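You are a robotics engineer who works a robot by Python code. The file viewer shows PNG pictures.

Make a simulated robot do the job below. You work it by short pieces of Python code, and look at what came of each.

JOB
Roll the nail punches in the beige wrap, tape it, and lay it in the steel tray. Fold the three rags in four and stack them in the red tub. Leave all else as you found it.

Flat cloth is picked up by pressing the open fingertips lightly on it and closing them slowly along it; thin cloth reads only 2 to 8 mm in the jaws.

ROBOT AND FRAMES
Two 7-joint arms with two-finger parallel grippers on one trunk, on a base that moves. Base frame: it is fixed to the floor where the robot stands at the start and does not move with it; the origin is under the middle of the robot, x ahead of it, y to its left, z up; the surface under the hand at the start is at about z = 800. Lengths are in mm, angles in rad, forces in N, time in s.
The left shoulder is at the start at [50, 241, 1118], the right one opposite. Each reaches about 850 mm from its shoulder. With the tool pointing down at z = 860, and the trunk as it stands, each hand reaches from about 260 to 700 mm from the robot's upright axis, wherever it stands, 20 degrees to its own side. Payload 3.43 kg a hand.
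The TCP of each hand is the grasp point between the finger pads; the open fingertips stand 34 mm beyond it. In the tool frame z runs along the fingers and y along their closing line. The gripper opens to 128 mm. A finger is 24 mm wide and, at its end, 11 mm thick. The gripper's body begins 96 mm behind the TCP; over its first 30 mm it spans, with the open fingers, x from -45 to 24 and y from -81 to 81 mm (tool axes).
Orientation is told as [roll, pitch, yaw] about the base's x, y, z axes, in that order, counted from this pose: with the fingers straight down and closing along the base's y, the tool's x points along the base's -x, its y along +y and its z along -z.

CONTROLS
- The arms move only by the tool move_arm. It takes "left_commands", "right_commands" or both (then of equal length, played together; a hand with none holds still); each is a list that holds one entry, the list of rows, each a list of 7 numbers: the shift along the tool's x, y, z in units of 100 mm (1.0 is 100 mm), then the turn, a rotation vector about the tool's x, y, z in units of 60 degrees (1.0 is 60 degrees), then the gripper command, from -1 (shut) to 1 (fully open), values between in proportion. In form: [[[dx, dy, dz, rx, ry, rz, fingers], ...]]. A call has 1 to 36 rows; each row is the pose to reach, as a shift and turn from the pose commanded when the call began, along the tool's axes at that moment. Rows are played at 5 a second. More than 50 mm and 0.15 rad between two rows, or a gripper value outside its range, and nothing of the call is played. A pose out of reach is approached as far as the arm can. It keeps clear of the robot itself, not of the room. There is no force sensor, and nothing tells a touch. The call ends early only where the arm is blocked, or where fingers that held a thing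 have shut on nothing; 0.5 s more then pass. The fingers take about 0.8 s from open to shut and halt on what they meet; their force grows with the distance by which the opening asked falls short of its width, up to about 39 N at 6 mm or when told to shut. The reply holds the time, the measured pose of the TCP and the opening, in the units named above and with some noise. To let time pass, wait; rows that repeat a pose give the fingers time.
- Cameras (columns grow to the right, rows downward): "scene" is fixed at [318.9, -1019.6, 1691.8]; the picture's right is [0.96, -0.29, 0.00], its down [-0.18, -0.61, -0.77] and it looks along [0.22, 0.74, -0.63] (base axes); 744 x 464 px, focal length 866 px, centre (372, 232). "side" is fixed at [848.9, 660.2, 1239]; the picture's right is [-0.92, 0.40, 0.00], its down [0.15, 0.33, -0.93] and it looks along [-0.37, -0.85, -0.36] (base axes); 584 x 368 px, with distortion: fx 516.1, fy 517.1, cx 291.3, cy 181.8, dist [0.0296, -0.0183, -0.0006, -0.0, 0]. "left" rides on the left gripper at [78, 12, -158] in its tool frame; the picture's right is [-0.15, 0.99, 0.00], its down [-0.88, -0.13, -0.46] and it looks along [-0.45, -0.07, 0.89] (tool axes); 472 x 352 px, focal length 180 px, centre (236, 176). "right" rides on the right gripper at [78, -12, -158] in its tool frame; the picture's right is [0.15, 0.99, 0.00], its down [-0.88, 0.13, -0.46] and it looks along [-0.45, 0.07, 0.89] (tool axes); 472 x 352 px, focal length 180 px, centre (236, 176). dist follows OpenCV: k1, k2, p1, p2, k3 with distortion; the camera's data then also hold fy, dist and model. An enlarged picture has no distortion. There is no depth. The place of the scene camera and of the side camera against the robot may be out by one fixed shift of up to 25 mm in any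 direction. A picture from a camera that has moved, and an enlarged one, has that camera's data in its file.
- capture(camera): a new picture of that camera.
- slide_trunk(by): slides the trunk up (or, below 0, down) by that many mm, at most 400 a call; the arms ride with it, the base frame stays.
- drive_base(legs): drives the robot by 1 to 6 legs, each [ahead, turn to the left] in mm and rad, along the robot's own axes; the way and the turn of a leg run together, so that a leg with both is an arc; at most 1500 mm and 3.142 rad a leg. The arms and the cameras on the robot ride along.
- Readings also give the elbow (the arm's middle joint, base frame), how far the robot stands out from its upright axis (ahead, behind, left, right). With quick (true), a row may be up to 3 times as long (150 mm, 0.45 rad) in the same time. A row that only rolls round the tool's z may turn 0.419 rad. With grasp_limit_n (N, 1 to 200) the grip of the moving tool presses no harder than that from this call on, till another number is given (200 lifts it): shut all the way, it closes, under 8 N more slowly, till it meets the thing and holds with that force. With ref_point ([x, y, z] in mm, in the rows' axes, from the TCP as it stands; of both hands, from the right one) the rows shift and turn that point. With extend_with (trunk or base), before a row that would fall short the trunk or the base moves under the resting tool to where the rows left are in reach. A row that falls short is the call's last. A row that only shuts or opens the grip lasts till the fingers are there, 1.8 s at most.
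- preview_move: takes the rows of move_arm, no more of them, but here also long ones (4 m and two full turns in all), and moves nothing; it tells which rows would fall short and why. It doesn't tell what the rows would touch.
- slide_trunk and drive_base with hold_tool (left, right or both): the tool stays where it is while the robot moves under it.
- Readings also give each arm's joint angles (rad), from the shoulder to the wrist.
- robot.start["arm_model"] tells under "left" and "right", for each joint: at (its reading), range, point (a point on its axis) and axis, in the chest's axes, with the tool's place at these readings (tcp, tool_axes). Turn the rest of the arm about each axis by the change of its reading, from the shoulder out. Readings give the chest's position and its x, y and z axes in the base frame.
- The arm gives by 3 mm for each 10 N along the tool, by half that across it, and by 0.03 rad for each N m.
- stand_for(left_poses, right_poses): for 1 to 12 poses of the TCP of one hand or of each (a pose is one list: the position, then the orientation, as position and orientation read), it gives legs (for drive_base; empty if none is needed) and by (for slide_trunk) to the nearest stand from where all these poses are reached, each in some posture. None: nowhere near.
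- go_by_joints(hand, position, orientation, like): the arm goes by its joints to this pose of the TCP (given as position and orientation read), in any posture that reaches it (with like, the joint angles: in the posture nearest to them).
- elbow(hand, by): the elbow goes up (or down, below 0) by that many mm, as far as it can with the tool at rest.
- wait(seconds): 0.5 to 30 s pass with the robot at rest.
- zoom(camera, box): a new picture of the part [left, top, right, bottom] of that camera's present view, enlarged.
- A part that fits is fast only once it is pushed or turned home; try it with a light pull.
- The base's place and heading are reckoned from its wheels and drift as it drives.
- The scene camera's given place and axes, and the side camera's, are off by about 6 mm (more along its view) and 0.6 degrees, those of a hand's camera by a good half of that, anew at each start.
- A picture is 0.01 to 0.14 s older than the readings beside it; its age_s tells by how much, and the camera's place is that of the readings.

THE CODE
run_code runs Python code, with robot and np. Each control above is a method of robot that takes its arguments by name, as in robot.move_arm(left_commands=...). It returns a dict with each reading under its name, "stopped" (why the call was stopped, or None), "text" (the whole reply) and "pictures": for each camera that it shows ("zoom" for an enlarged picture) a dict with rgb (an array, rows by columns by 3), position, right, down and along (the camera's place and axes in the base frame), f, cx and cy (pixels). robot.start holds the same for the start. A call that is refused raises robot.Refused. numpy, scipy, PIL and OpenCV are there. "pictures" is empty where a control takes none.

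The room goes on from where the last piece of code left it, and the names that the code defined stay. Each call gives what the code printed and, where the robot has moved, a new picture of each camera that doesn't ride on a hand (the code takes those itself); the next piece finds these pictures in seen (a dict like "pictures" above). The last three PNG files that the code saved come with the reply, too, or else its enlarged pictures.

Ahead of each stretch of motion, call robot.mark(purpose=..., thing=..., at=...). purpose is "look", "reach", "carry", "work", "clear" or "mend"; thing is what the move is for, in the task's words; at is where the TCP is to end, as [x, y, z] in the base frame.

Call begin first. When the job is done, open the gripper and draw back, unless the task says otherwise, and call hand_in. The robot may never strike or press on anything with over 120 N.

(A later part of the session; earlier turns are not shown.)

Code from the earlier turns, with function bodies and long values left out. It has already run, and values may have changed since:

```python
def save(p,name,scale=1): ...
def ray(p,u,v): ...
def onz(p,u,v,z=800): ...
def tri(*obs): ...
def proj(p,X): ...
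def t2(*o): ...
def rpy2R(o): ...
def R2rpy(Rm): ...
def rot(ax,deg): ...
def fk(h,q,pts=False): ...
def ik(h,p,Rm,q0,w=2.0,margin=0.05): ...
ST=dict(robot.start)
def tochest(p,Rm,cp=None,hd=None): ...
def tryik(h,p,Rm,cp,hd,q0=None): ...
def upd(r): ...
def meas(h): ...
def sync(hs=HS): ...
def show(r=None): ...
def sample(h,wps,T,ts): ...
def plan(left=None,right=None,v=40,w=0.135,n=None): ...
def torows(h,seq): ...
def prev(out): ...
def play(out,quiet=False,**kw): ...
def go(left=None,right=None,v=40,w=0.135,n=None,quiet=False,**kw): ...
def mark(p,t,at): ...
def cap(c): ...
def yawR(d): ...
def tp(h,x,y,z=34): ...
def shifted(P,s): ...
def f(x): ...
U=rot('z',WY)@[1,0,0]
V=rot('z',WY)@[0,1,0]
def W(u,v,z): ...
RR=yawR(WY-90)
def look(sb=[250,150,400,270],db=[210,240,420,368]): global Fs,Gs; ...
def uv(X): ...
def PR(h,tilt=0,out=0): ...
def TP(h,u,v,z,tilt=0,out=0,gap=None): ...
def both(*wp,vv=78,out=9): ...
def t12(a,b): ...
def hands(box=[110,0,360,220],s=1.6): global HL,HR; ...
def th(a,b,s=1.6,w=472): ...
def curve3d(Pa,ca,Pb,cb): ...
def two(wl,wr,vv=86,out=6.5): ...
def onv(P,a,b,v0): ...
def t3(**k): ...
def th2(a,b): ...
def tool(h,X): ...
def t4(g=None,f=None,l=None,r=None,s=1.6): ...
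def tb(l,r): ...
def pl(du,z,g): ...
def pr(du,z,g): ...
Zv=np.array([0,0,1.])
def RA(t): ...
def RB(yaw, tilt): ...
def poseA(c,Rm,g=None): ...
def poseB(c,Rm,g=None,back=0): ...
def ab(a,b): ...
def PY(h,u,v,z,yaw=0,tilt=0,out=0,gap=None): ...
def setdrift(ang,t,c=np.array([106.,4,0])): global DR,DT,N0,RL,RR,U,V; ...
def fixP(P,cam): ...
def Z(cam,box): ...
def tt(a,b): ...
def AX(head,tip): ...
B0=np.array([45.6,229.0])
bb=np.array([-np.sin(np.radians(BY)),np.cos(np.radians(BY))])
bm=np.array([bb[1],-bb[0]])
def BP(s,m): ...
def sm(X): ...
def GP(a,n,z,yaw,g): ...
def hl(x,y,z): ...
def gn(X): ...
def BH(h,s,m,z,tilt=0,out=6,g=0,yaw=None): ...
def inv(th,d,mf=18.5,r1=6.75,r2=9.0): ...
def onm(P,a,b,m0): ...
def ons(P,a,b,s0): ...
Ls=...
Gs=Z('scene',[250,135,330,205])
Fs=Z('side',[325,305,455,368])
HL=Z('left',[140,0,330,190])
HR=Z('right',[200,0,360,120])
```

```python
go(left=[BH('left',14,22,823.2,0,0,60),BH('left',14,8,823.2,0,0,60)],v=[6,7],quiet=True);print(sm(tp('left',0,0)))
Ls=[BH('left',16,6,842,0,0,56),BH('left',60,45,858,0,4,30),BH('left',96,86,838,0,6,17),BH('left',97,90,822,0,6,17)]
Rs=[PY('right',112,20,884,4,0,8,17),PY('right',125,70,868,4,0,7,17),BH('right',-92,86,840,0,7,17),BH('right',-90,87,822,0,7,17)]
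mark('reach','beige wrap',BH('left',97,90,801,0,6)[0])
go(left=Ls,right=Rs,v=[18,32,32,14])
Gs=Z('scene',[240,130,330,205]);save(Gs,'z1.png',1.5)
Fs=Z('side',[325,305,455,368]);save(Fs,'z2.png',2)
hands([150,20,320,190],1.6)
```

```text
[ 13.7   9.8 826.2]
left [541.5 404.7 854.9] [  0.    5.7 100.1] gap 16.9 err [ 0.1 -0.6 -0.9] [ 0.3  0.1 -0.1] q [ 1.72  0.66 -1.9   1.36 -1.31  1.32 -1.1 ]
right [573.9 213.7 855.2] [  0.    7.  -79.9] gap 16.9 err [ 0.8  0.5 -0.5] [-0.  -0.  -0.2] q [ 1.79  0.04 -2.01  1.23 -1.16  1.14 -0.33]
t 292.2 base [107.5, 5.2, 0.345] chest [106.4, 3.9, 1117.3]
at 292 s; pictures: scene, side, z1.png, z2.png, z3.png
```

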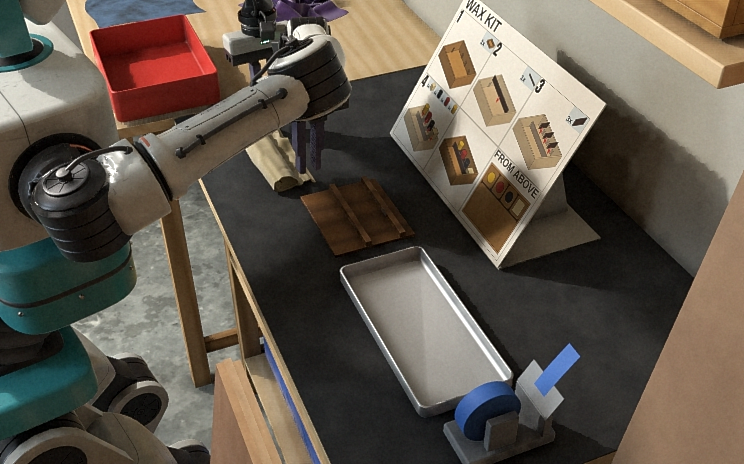

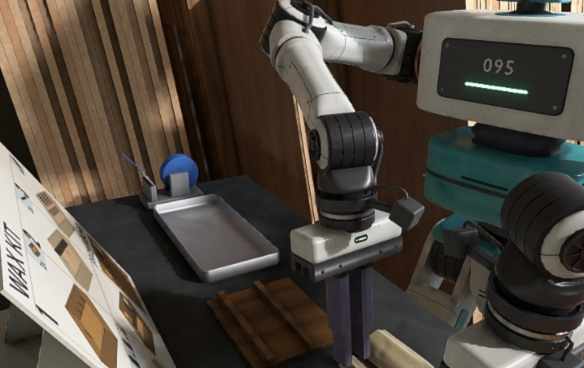

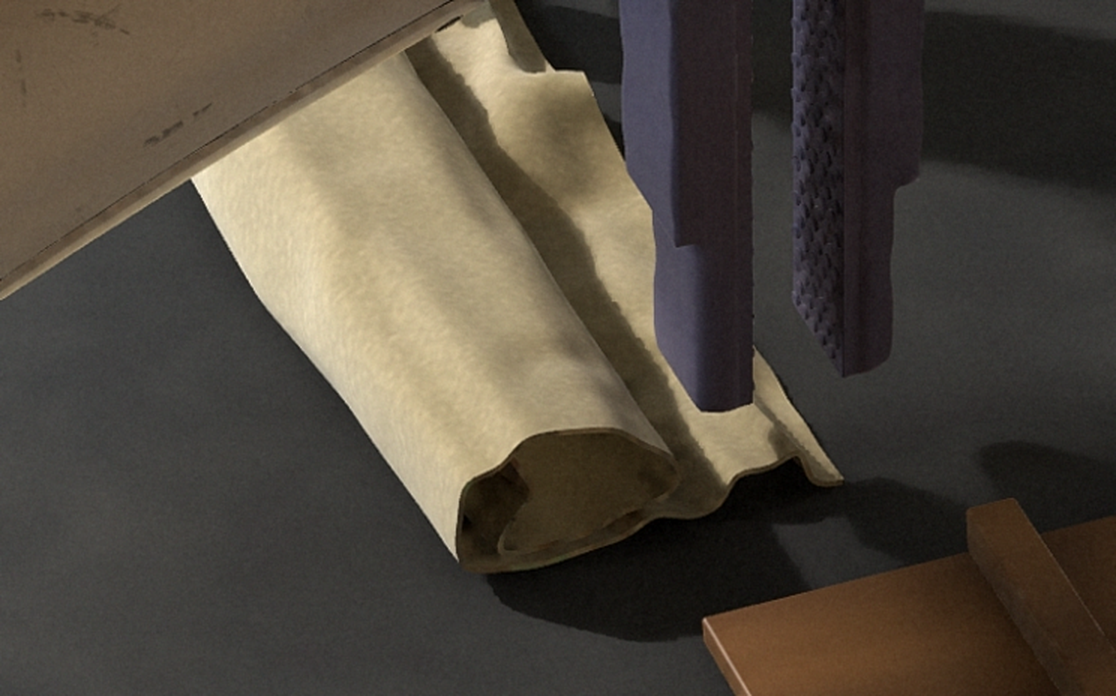

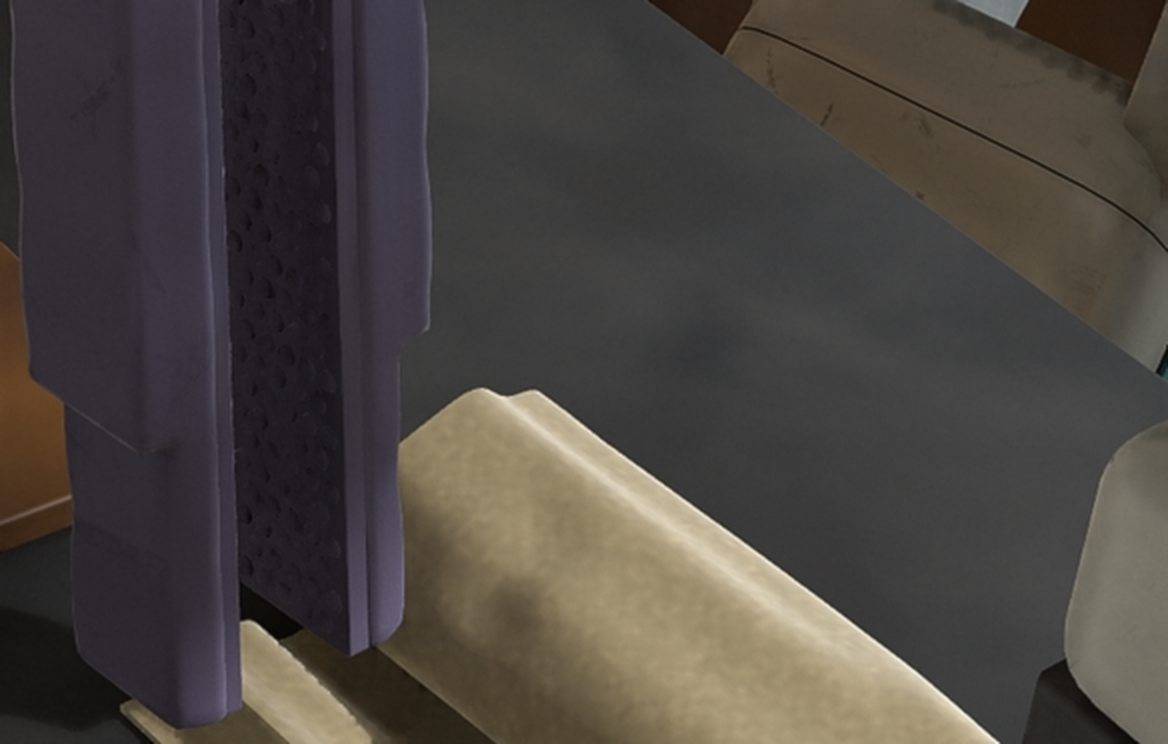

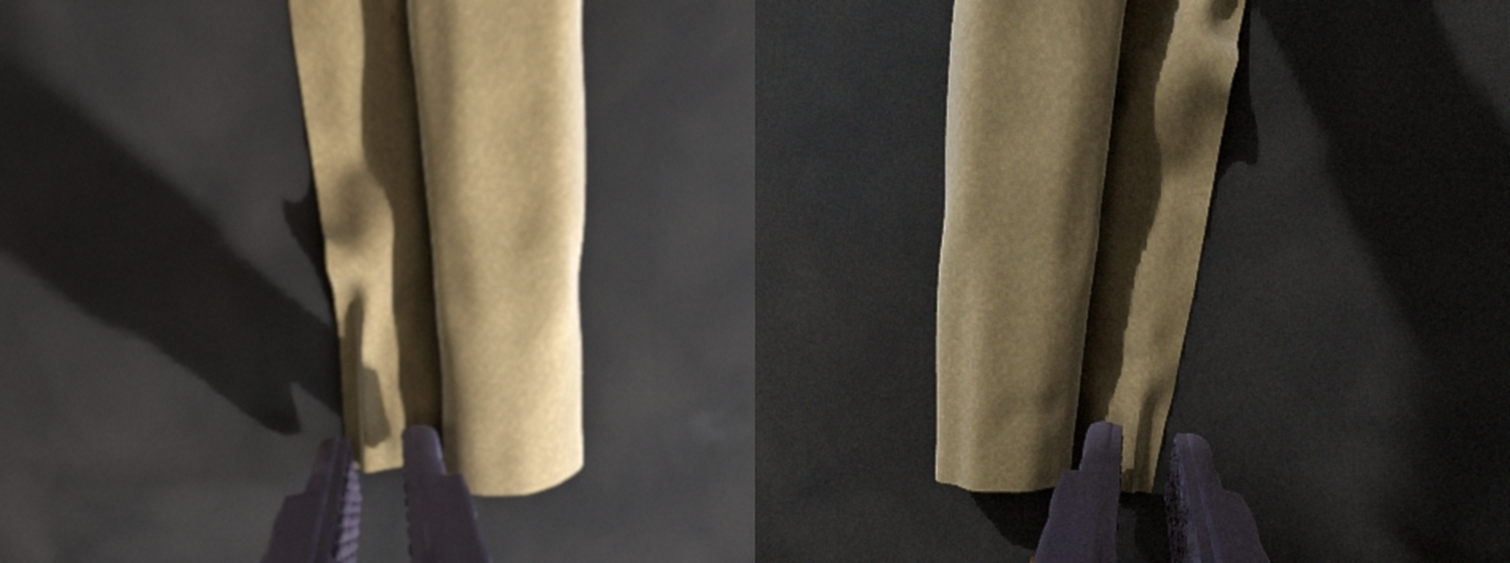

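```python
for n_,ps,z in [('far',[(445,450),(435,280),(420,130),(408,0)],814),('near',[(584,465),(582,280),(586,130),(583,0)],814),('edge',[(358,474),(342,400),(330,290),(312,160),(290,0),(402,467)],802)]:
    print(n_,[sm(onz(HL,x/1.6,y/1.6,z)) for x,y in ps])
for n_,ps,z in [('far',[(1073,470),(1092,290),(1110,120),(1124,0)],814),('near',[(936,482),(938,290),(947,120),(952,0)],814),('edge',[(1154,492),(1172,390),(1195,290),(1220,140)],802)]:
    print(n_,[sm(onz(HR,x/1.6-472,y/1.6,z)) for x,y in ps])
for p_ in [(458,560),(463,490),(530,437),(610,430),(678,465),(655,517),(715,512),(740,475),(797,457),(818,484),(843,483)]: print('endS',ons(Gs,p_[0]/1.5,p_[1]/1.5,-106))
```

```text
far [array([ 96.7,  66.1, 814. ]), array([ 40.4,  63.3, 814. ]), array([ -1.2,  62.9, 814. ]), array([-32.3,  62.4, 814. ])]
near [array([109.4,  17.6, 814. ]), array([ 47.3,  16.8, 814. ]), array([  6.1,  14.5, 814. ]), array([-25. ,  14.6, 814. ])]
edge [array([104.7,  99.4, 802. ]), array([ 76. , 100.7, 802. ]), array([ 38.3,  98.3, 802. ]), array([-6.00e-01,  9.71e+01,  8.02e+02]), array([-41.7,  95.7, 802. ]), array([104.4,  82.3, 802. ])]
far [array([-96.8,  66.1, 814. ]), array([-35.5,  65.7, 814. ]), array([ 12.4,  65.4, 814. ]), array([ 41.7,  65.6, 814. ])]
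near [array([-108.1,   17.7,  814. ]), array([-42.7,  16.3, 814. ]), array([  5.2,  17.5, 814. ]), array([ 34.4,  17.9, 814. ])]
edge [array([-104.7,   97.6,  802. ]), array([-65.1,  98.1, 802. ]), array([-30.3, 100.3, 802. ]), array([ 15. , 100.3, 802. ])]
endS [-106.    14.5  806.5]
endS [-106.    16.7  822.1]
endS [-106.    30.7  829.8]
endS [-106.    46.5  826.3]
endS [-106.    59.7  814. ]
endS [-106.    54.4  803.6]
endS [-105.9   66.5  800.8]
endS [-106.    72.   807.7]
endS [-106.    83.8  808.1]
endS [-106.    87.9  800.4]
endS [-106.   93.  799.]
at 292 s; pictures: none, as the robot has not moved
```

```python
Ls=[BH('left',92,89.5,811,0,6,17),BH('left',92,89.5,801.2,0,6,17),BH('left',92,87,801.0,0,6,12),BH('left',92,82.3,801.0,0,6,0),BH('left',92,82.3,801.0,0,6,0)]
Rs=[BH('right',-91,85,811,0,7,17),BH('right',-91,85,801.2,0,7,17),BH('right',-91,82.5,801.0,0,7,12),BH('right',-91,77.8,801.0,0,7,0),BH('right',-91,77.8,801.0,0,7,0)]
go(left=Ls,right=Rs,v=[13,6,5,5,5],n=[1,2,1,3,2],grasp_limit_n=20)
Gs=Z('scene',[240,130,330,205]);save(Gs,'z1.png',1.5)
hands([150,20,320,190],1.6)
```

```text
left [535.8 398.7 836.3] [ -0.2   5.8 100. ] gap 2.2 err [ 1.1 -0.4  1.5] [ 0.2 -0.1 -0.2] q [ 1.7   0.67 -1.94  1.4  -1.32  1.26 -1.08]
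right [565.4 210.9 836.6] [  0.6   7.1 -80. ] gap 2.2 err [1.2 0.3 1.9] [ 0.2 -0.6 -0.3] q [ 1.77  0.04 -2.03  1.28 -1.2   1.09 -0.29]
t 295.6 base [107.5, 5.2, 0.345] chest [106.2, 3.7, 1118.4]
at 296 s; pictures: scene, side, z1.png, z3.png
```

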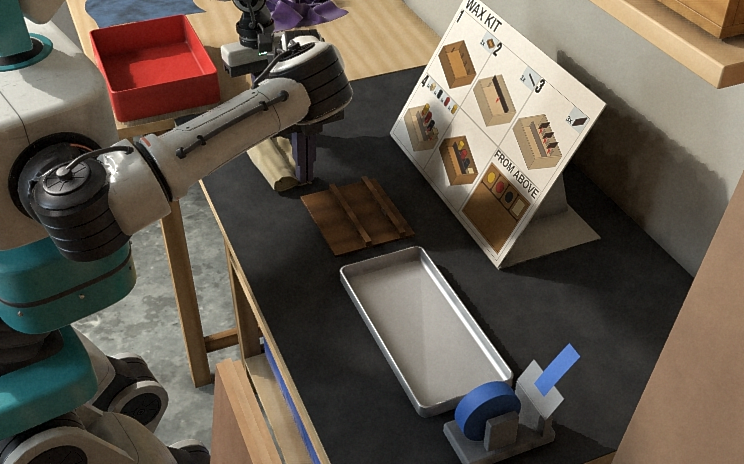

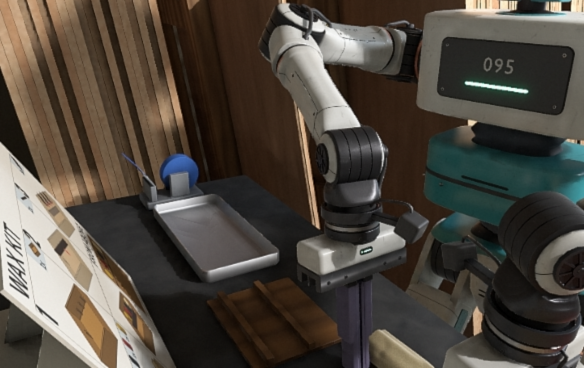

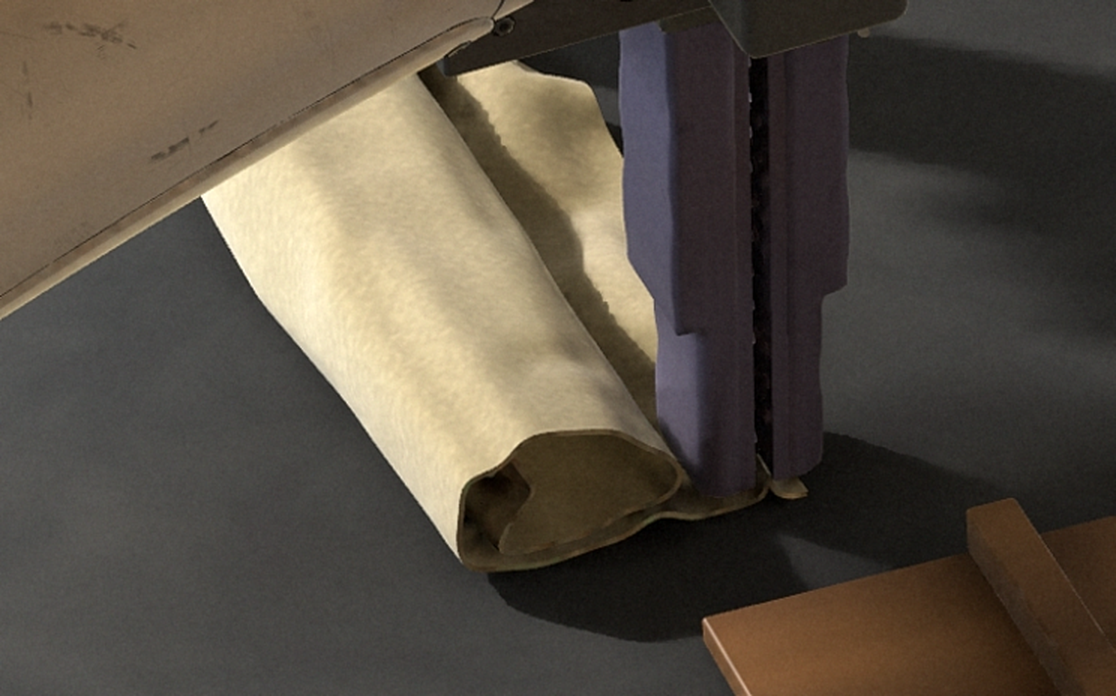

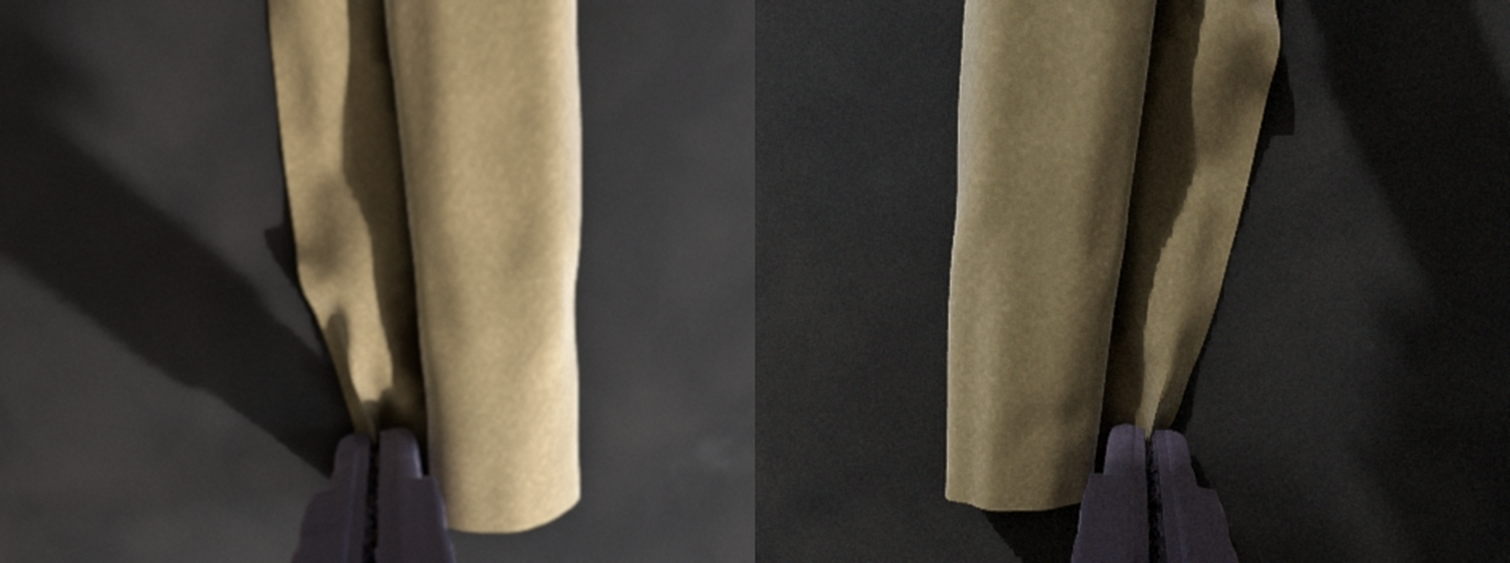

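```python
pts=[(80,812),(74,824),(62,833),(44,835),(24,833),(10,831)];tl=[0,0,-2,-5,-8,-10]
Ls=[BH('left',92,m+(2 if i<1 else 1),z,t,6,0) for i,((m,z),t) in enumerate(zip(pts,tl))];Rs=[BH('right',-91,m-(2 if i<1 else 1),z,t,7,0) for i,((m,z),t) in enumerate(zip(pts,tl))]
mark('work','beige wrap',Ls[-1][0])
go(left=Ls,right=Rs,v=[9,8,8,9,9,7],grasp_limit_n=25)
Gs=Z('scene',[225,135,315,210]);save(Gs,'z1.png',1.5)
Fs=Z('side',[345,305,475,368]);save(Fs,'z2.png',2)
hands([150,0,340,190],1.6)
```

```text
left [458.6 385.4 864. ] [-10.2   6.   99.2] gap 2.2 err [-0.2  0.1 -0.3] [-0.1 -0.2  0. ] q [ 1.82  1.   -1.96  1.95 -1.55  1.16 -0.82]
right [490.9 198.1 863.7] [ 10.1   6.9 -78.6] gap 2.2 err [ 0.2  0.8 -0.5] [-0.  -0.  -0.1] q [ 1.98  0.03 -2.07  1.71 -1.4   0.97  0.18]
t 299.0 base [107.5, 5.2, 0.345] chest [106.3, 4.0, 1118.4]
at 299 s; pictures: scene, side, z1.png, z2.png, z3.png
```

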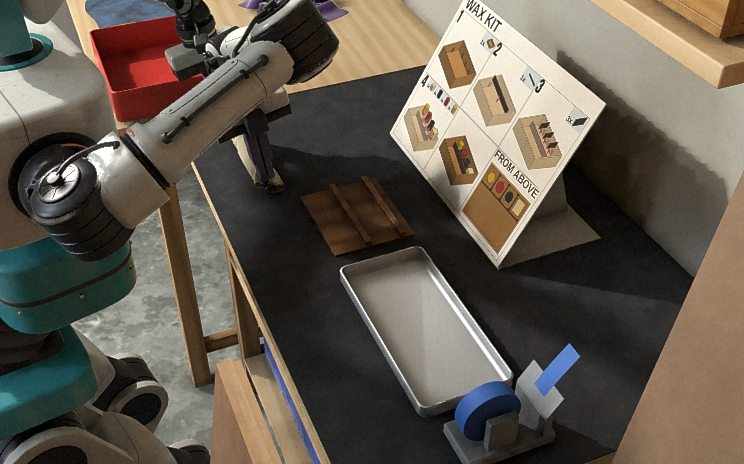

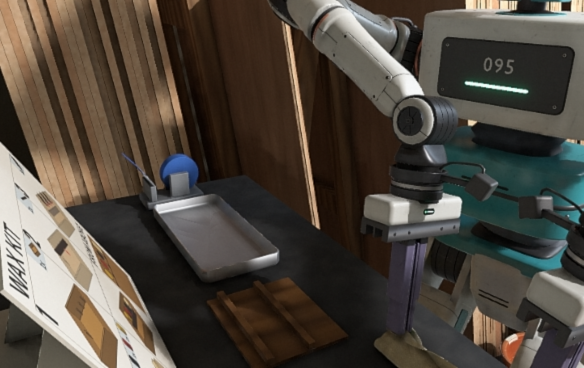

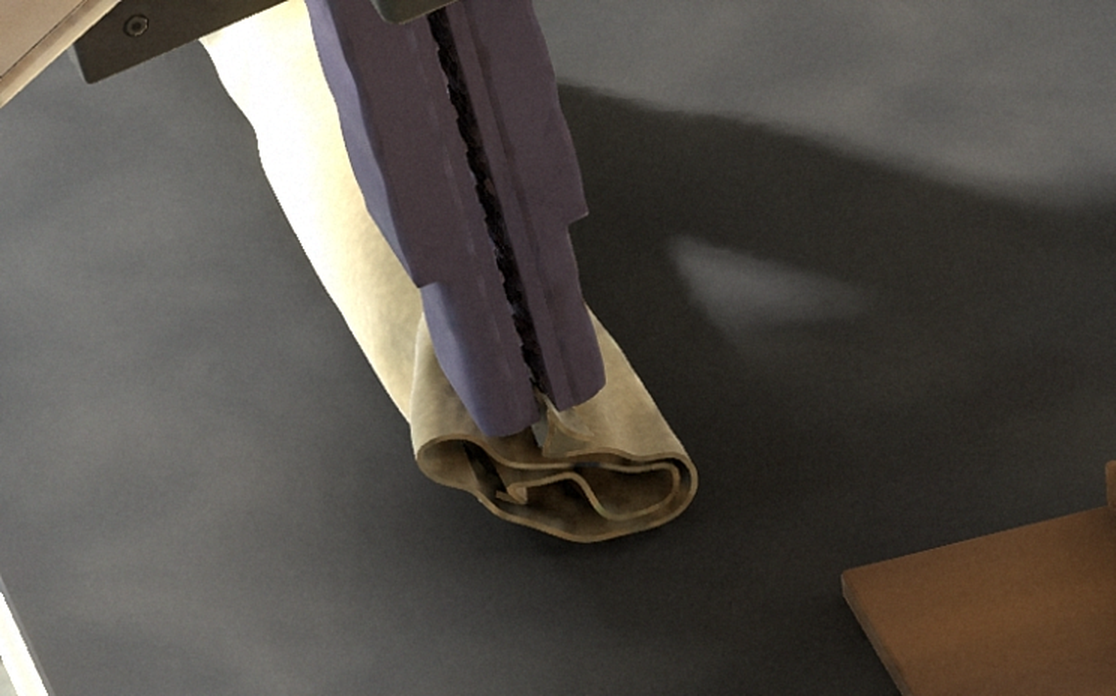

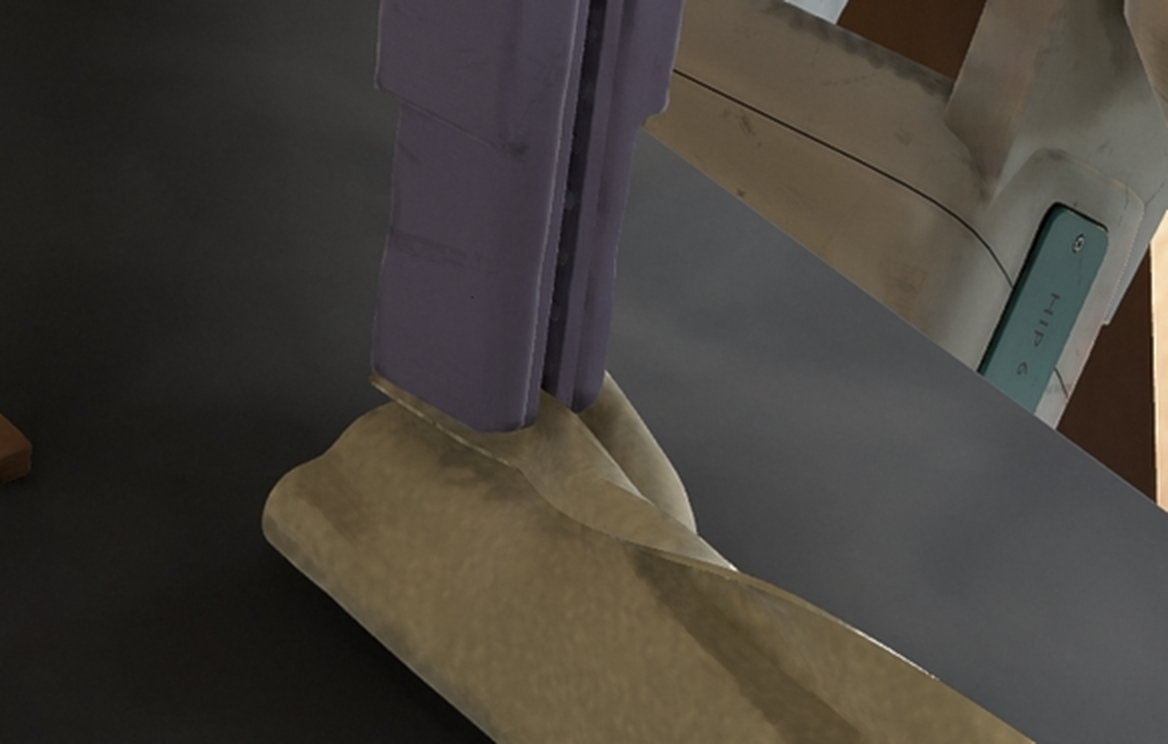

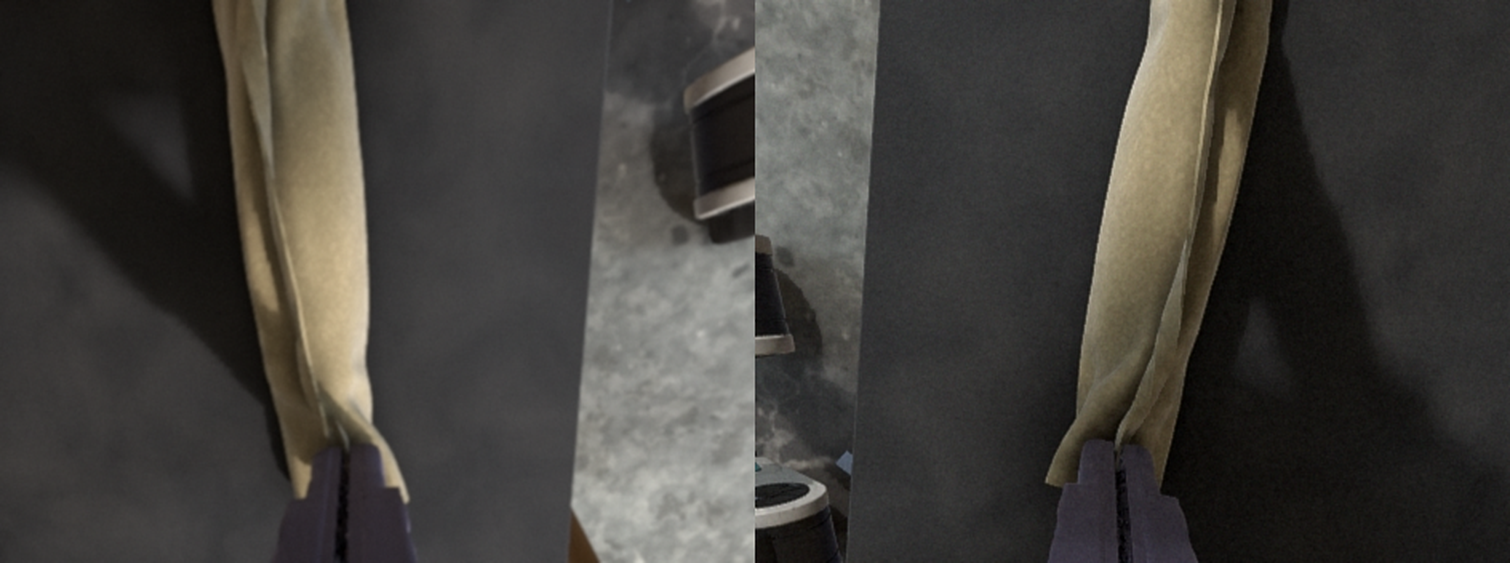

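```python
for n_,ps,z in [('far',[(262,360),(243,240),(228,100),(213,0)],816),('near',[(366,360),(366,240),(356,100),(346,0)],812)]:
    print(n_,[sm(onz(HL,x/1.6,y/1.6,z)) for x,y in ps])
for n_,ps,z in [('far',[(1186,370),(1222,240),(1255,100),(1270,0)],816),('near',[(1080,350),(1100,220),(1130,90),(1150,10)],812)]:
    print(n_,[sm(onz(HR,x/1.6-472,y/1.6,z)) for x,y in ps])
cl=[(x/1.6,y/1.6) for x,y in [(318,400),(300,320),(285,250),(268,170),(250,90),(236,20)]]
cs=[(x/2,y/2) for x,y in [(520,470),(560,512),(650,550),(750,577),(830,612),(935,677),(1035,742)]]
curve3d(HL,cl[3:],Fs,cs)
print([sm(onz(HL,x,y,840)) for x,y in cl])
print([sm(onz(HR,x/1.6-472,y/1.6,840)) for x,y in [(1180,340),(1187,250),(1205,130),(1222,30)]])
```

```text
far [array([ 46.3,  42.4, 816. ]), array([  3.8,  40.5, 816. ]), array([-38. ,  36.2, 816. ]), array([-64.2,  35. , 816. ])]
near [array([ 52. ,   1.7, 812. ]), array([ 10.8,  -4. , 812. ]), array([-30.4,  -6.3, 812. ]), array([-56.3,  -6.8, 812. ])]
far [array([-48.3,  38.7, 816. ]), array([-8.00e-01,  4.30e+01,  8.16e+02]), array([ 42.9,  44.8, 816. ]), array([ 69.6,  43.1, 816. ])]
near [array([-46.7,  -4. , 812. ]), array([ -1.7,  -2.5, 812. ]), array([ 38.,   2., 812.]), array([ 60. ,   4.9, 812. ])]
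[ 64.5 221.6 843.7] [0.0, 0.0]
[ 68.3 200.6 841.1] [0.1, 0.1]
[ 71.9 181.9 835.4] [0.0, 0.0]
[array([ 61.2,  15.6, 840. ]), array([ 34.2,  17.2, 840. ]), array([ 12.7,  18.4, 840. ]), array([ -9.9,  19.4, 840. ]), array([-30.4,  20.7, 840. ]), array([-47. ,  21.2, 840. ])]
[array([-37.4,  25.8, 840. ]), array([ -9.8,  22.6, 840. ]), array([ 23.2,  21.5, 840. ]), array([ 47.7,  21.3, 840. ])]
at 299 s; pictures: none, as the robot has not moved
```

```python
Ls=[BH('left',92,9,832,-10,6,14),BH('left',92,-4,836,-8,7,15),BH('left',88,0,858,-4,14,14),BH('left',58,46,864,0,34,6),BH('left',44,50,842,0,42,0),BH('left',43,34,838.5,0,42,0),BH('left',43,17,837,0,42,0)]
o=plan(left=Ls,v=[6,9,20,28,18,9,7],n=[2,1,1,1,1,1,1]);prev(o)
mark('work','beige wrap',Ls[-1][0])
play(o,grasp_limit_n=200)
print(sm(tp('left',0,0)))
Gs=Z('scene',[215,125,315,210]);save(Gs,'z1.png',1.5)
Fs=Z('side',[345,305,495,368]);save(Fs,'z2.png',2)
hands([150,0,340,190],1.6)
```

```text
16 rows: every row is in reach
left [475.9 357.8 864. ] [ -0.3  42.2 100. ] gap 0.0 err [ 0.1 -0.3  1.7] [-0.1 -0.2 -0.1] q [ 1.55  1.01 -1.79  1.54 -0.82  1.15 -1.47]
right [491.  197.8 863.1] [ 10.    6.9 -78.6] gap 2.2 err [ 0.3  0.5 -1.1] [-0.   0.  -0.1] q [ 1.98  0.03 -2.07  1.71 -1.4   0.97  0.18]
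t 303.0 base [107.5, 5.2, 0.345] chest [106.3, 3.7, 1117.4]
[ 42.6  17.2 838.8]
at 303 s; pictures: scene, side, z1.png, z2.png, z3.png
```

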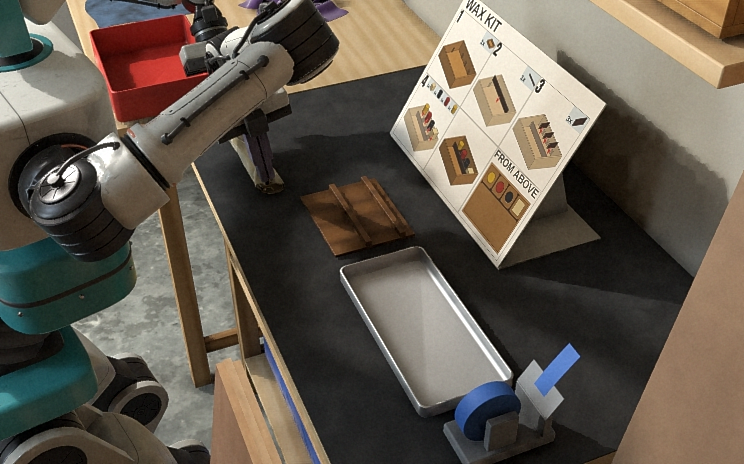

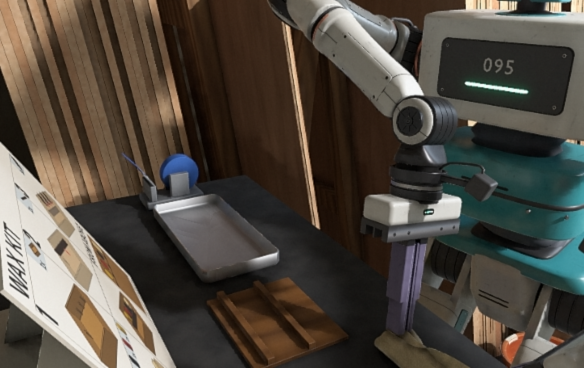

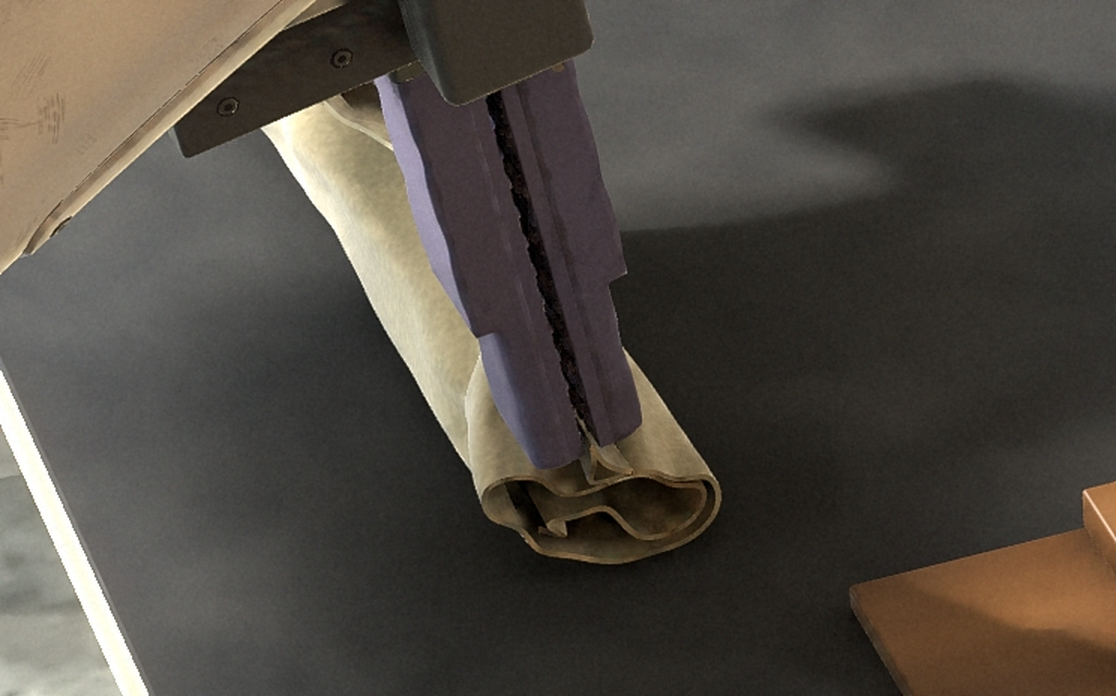

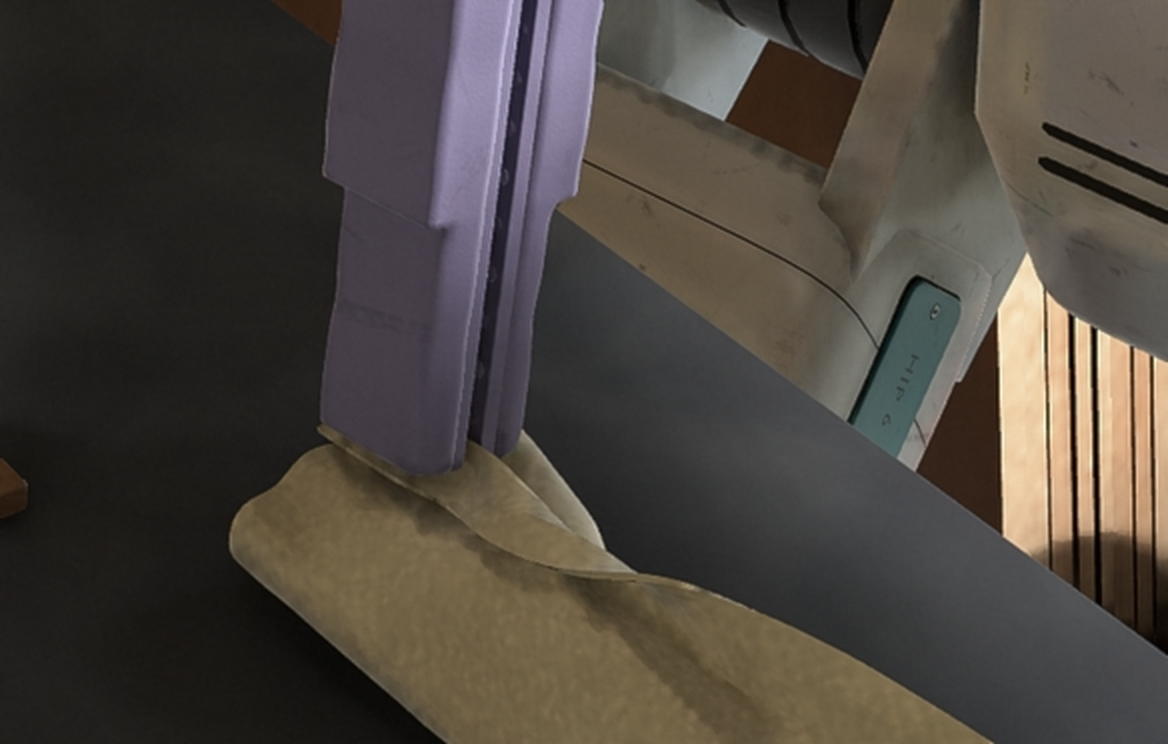

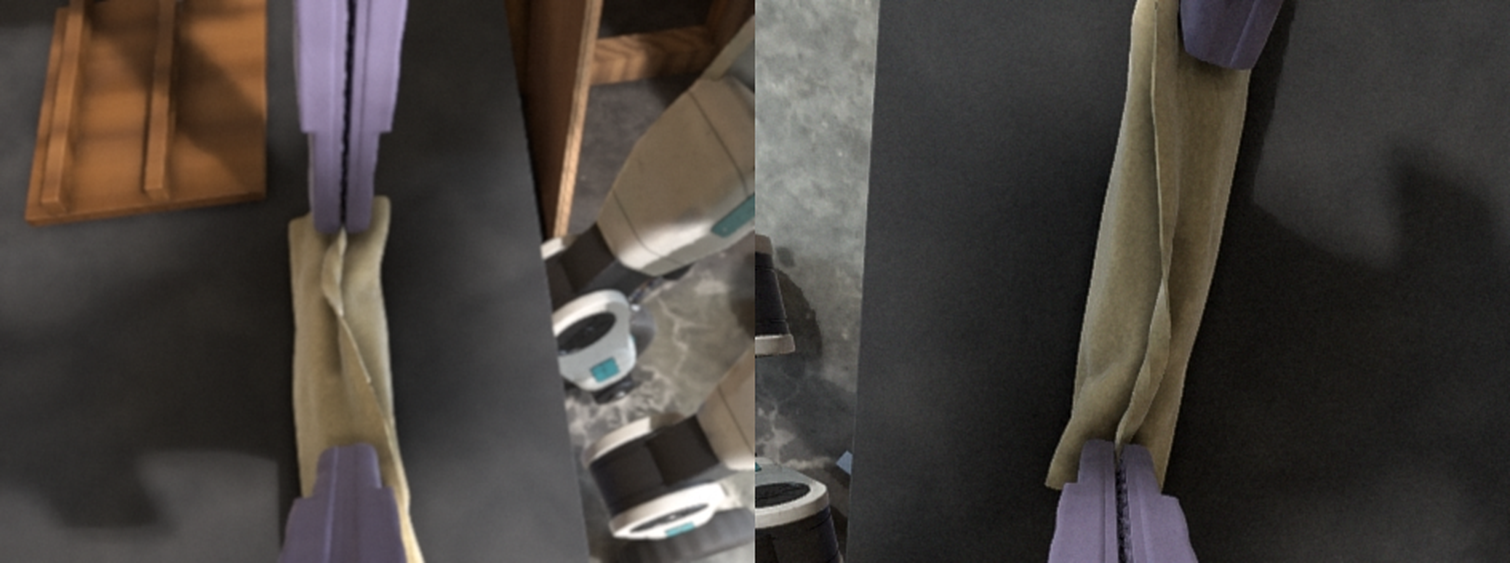

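```python
Pa=Z('scene',[430,300,650,464]);save(Pa,'z1.png',1.5)
Pb=Z('side',[100,120,240,230]);save(Pb,'z2.png',2)
S0=Z('scene',[0,0,744,464]);F0=Z('side',[0,0,584,368])
for p_ in [(743,185),(700,262),(650,380),(612,463)]: print([uv(onz(S0,*p_,z)) for z in (800,1000,1200)])
print([uv(onz(F0,*p_,800)) for p_ in [(245,175),(160,185),(70,205)]])
cp=np.array(ST['chest position']);hd=np.degrees(0.345)
for nm,(u,v,z) in dict(tape=(262,-484,905),roll=(60,215,835)).items():
    for yaw in (0,180,-180+4.5):
        for t in (0,-10):
            Rm=rot(V,t)@rot(Zv,yaw)@RR;p=W(u,v,z)-34*Rm[:,2]
            for q7 in (-2.5,0,2.5):
                q0=np.array(ST['right_joint angles']);q0[6]=q7
                r_=tryik('right',p,Rm,cp,hd,q0)
                if r_[1]<1 and r_[2]<0.01: print(nm,yaw,t,r_);break
            else: print(nm,yaw,t,'no',r_)
```

```text
[array([ 845.4, -161.8,  800. ]), array([ 608.9, -361.1, 1000. ]), array([ 372.5, -560.5, 1200. ])]
[array([ 641.4, -302.4,  800. ]), array([ 449.9, -470.7, 1000. ]), array([ 258.4, -639. , 1200. ])]
[array([ 420.1, -476.8,  800. ]), array([ 277.4, -606.7, 1000. ]), array([ 134.7, -736.6, 1200. ])]
[array([ 294.5, -572. ,  800. ]), array([ 179.5, -680.9, 1000. ]), array([  64.5, -789.8, 1200. ])]
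[array([ -38.9, -573. ,  800. ]), array([ 168.4, -607.7,  800. ]), array([ 374. , -583.4,  800. ])]
tape 0 0 (array([ 2.14,  1.08, -2.37,  0.96, -1.2 ,  1.49, -1.57]), np.float64(0.0), np.float64(0.0), array([ 190., -509., 1191.]))
tape 0 -10 (array([ 2.22,  1.3 , -2.25,  1.26, -1.43,  1.4 , -1.43]), np.float64(0.0), np.float64(0.0), array([ 135., -536., 1166.]))
tape 180 0 (array([ 2.07,  1.11, -2.23,  0.96, -1.28,  1.54,  1.59]), np.float64(0.0), np.float64(0.0), array([ 189., -512., 1180.]))
tape 180 -10 (array([ 2.18,  1.31, -2.19,  1.26, -1.45,  1.42,  1.72]), np.float64(0.0), np.float64(0.0), array([ 135., -536., 1163.]))
tape -175.5 0 (array([ 2.07,  1.11, -2.22,  0.96, -1.28,  1.54,  1.51]), np.float64(0.0), np.float64(0.0), array([ 189., -512., 1180.]))
tape -175.5 -10 (array([ 2.18,  1.31, -2.19,  1.26, -1.45,  1.42,  1.64]), np.float64(0.0), np.float64(0.0), array([ 135., -537., 1162.]))
roll 0 0 (array([ 1.95, -0.35, -2.19,  1.07, -0.83,  1.16, -0.19]), np.float64(0.0), np.float64(0.0), array([ 320., -119., 1212.]))
roll 0 -10 (array([ 1.99, -0.35, -2.14,  1.23, -1.08,  1.11,  0.05]), np.float64(0.0), np.float64(0.0), array([ 315., -119., 1223.]))
roll 180 0 (array([ 1.95, -0.35, -2.2 ,  1.06, -0.83,  1.16,  2.95]), np.float64(0.1), np.float64(0.001), array([ 320., -119., 1212.]))
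roll 180 -10 no (array([ 2.07, -0.35, -2.27,  1.22, -0.8 ,  0.99,  2.95]), np.float64(10.5), np.float64(0.112), array([ 307., -120., 1243.]))
roll -175.5 0 (array([ 1.84, -0.29, -2.02,  1.06, -1.07,  1.26,  2.95]), np.float64(0.0), np.float64(0.0), array([ 334., -135., 1187.]))
roll -175.5 -10 no (array([ 2.04, -0.35, -2.23,  1.22, -0.9 ,  1.04,  2.95]), np.float64(7.2), np.float64(0.077), array([ 310., -120., 1236.]))
at 303 s; pictures: z1.png, z2.png
```

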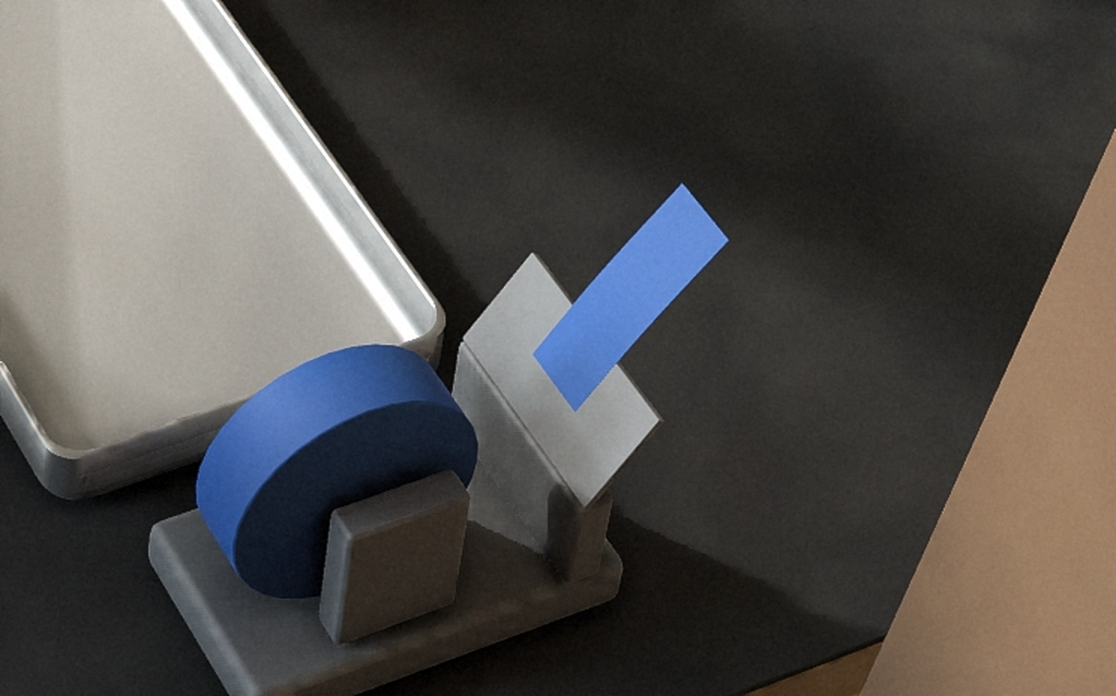

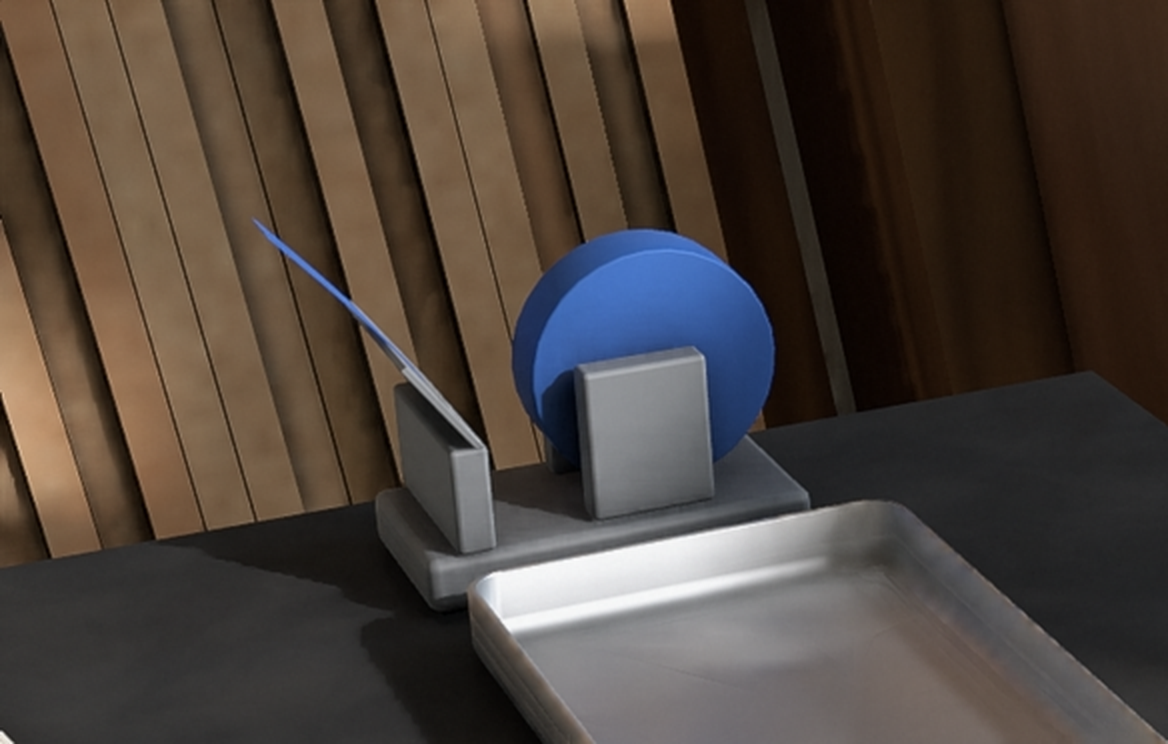

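```python
Rs=[BH('right',-91,7,832,-10,7,14),BH('right',-91,-6,835,-8,7,15),BH('right',-96,-10,862,-4,6,18)]
mark('clear','beige wrap',Rs[-1][0])
go(right=Rs,v=[6,9,22],n=[2,1,1],grasp_limit_n=200,quiet=True)
Rs=[PY('right',80,40,905,2,0,3,24),PY('right',190,-150,955,0,0,0,26),PY('right',235,-300,965,0,0,0,26)]
mark('reach','tape',PY('right',270,-484,914,0,0,0)[0])
o=plan(right=Rs,v=[40,45,35]);prev(o);play(o)
print(ST['right_elbow'] if 'right_elbow' in ST else [k for k in ST])
Gs=Z('scene',[215,125,315,210]);save(Gs,'z1.png',1.5)
Fs=Z('side',[345,305,495,368]);save(Fs,'z2.png',2)
HL=Z('left',[160,40,320,180]);HR=Z('right',[0,0,472,352]);save(np.hstack([HL['rgb'],HR['rgb']]),'z3.png',1.6)
```

```text
13 rows: every row is in reach
left [475.8 357.8 863.8] [ -0.1  42.2 100. ] gap 0.0 err [ 0.  -0.3  1.5] [-0.2 -0.1 -0.2] q [ 1.55  1.01 -1.79  1.53 -0.82  1.15 -1.47]
right [ 711.7 -216.9  998.9] [  0.    0.  -84.4] gap 24.1 err [-0.3  0.1 -0.1] [ 0.   0.  -0.1] q [ 2.19  0.99 -2.12  1.41 -1.25  1.61 -1.  ]
t 308.3 base [107.5, 5.2, 0.345] chest [106.3, 3.9, 1118.0]
[466.0, -389.0, 1216.0]
at 308 s; pictures: scene, side, z1.png, z2.png, z3.png
```

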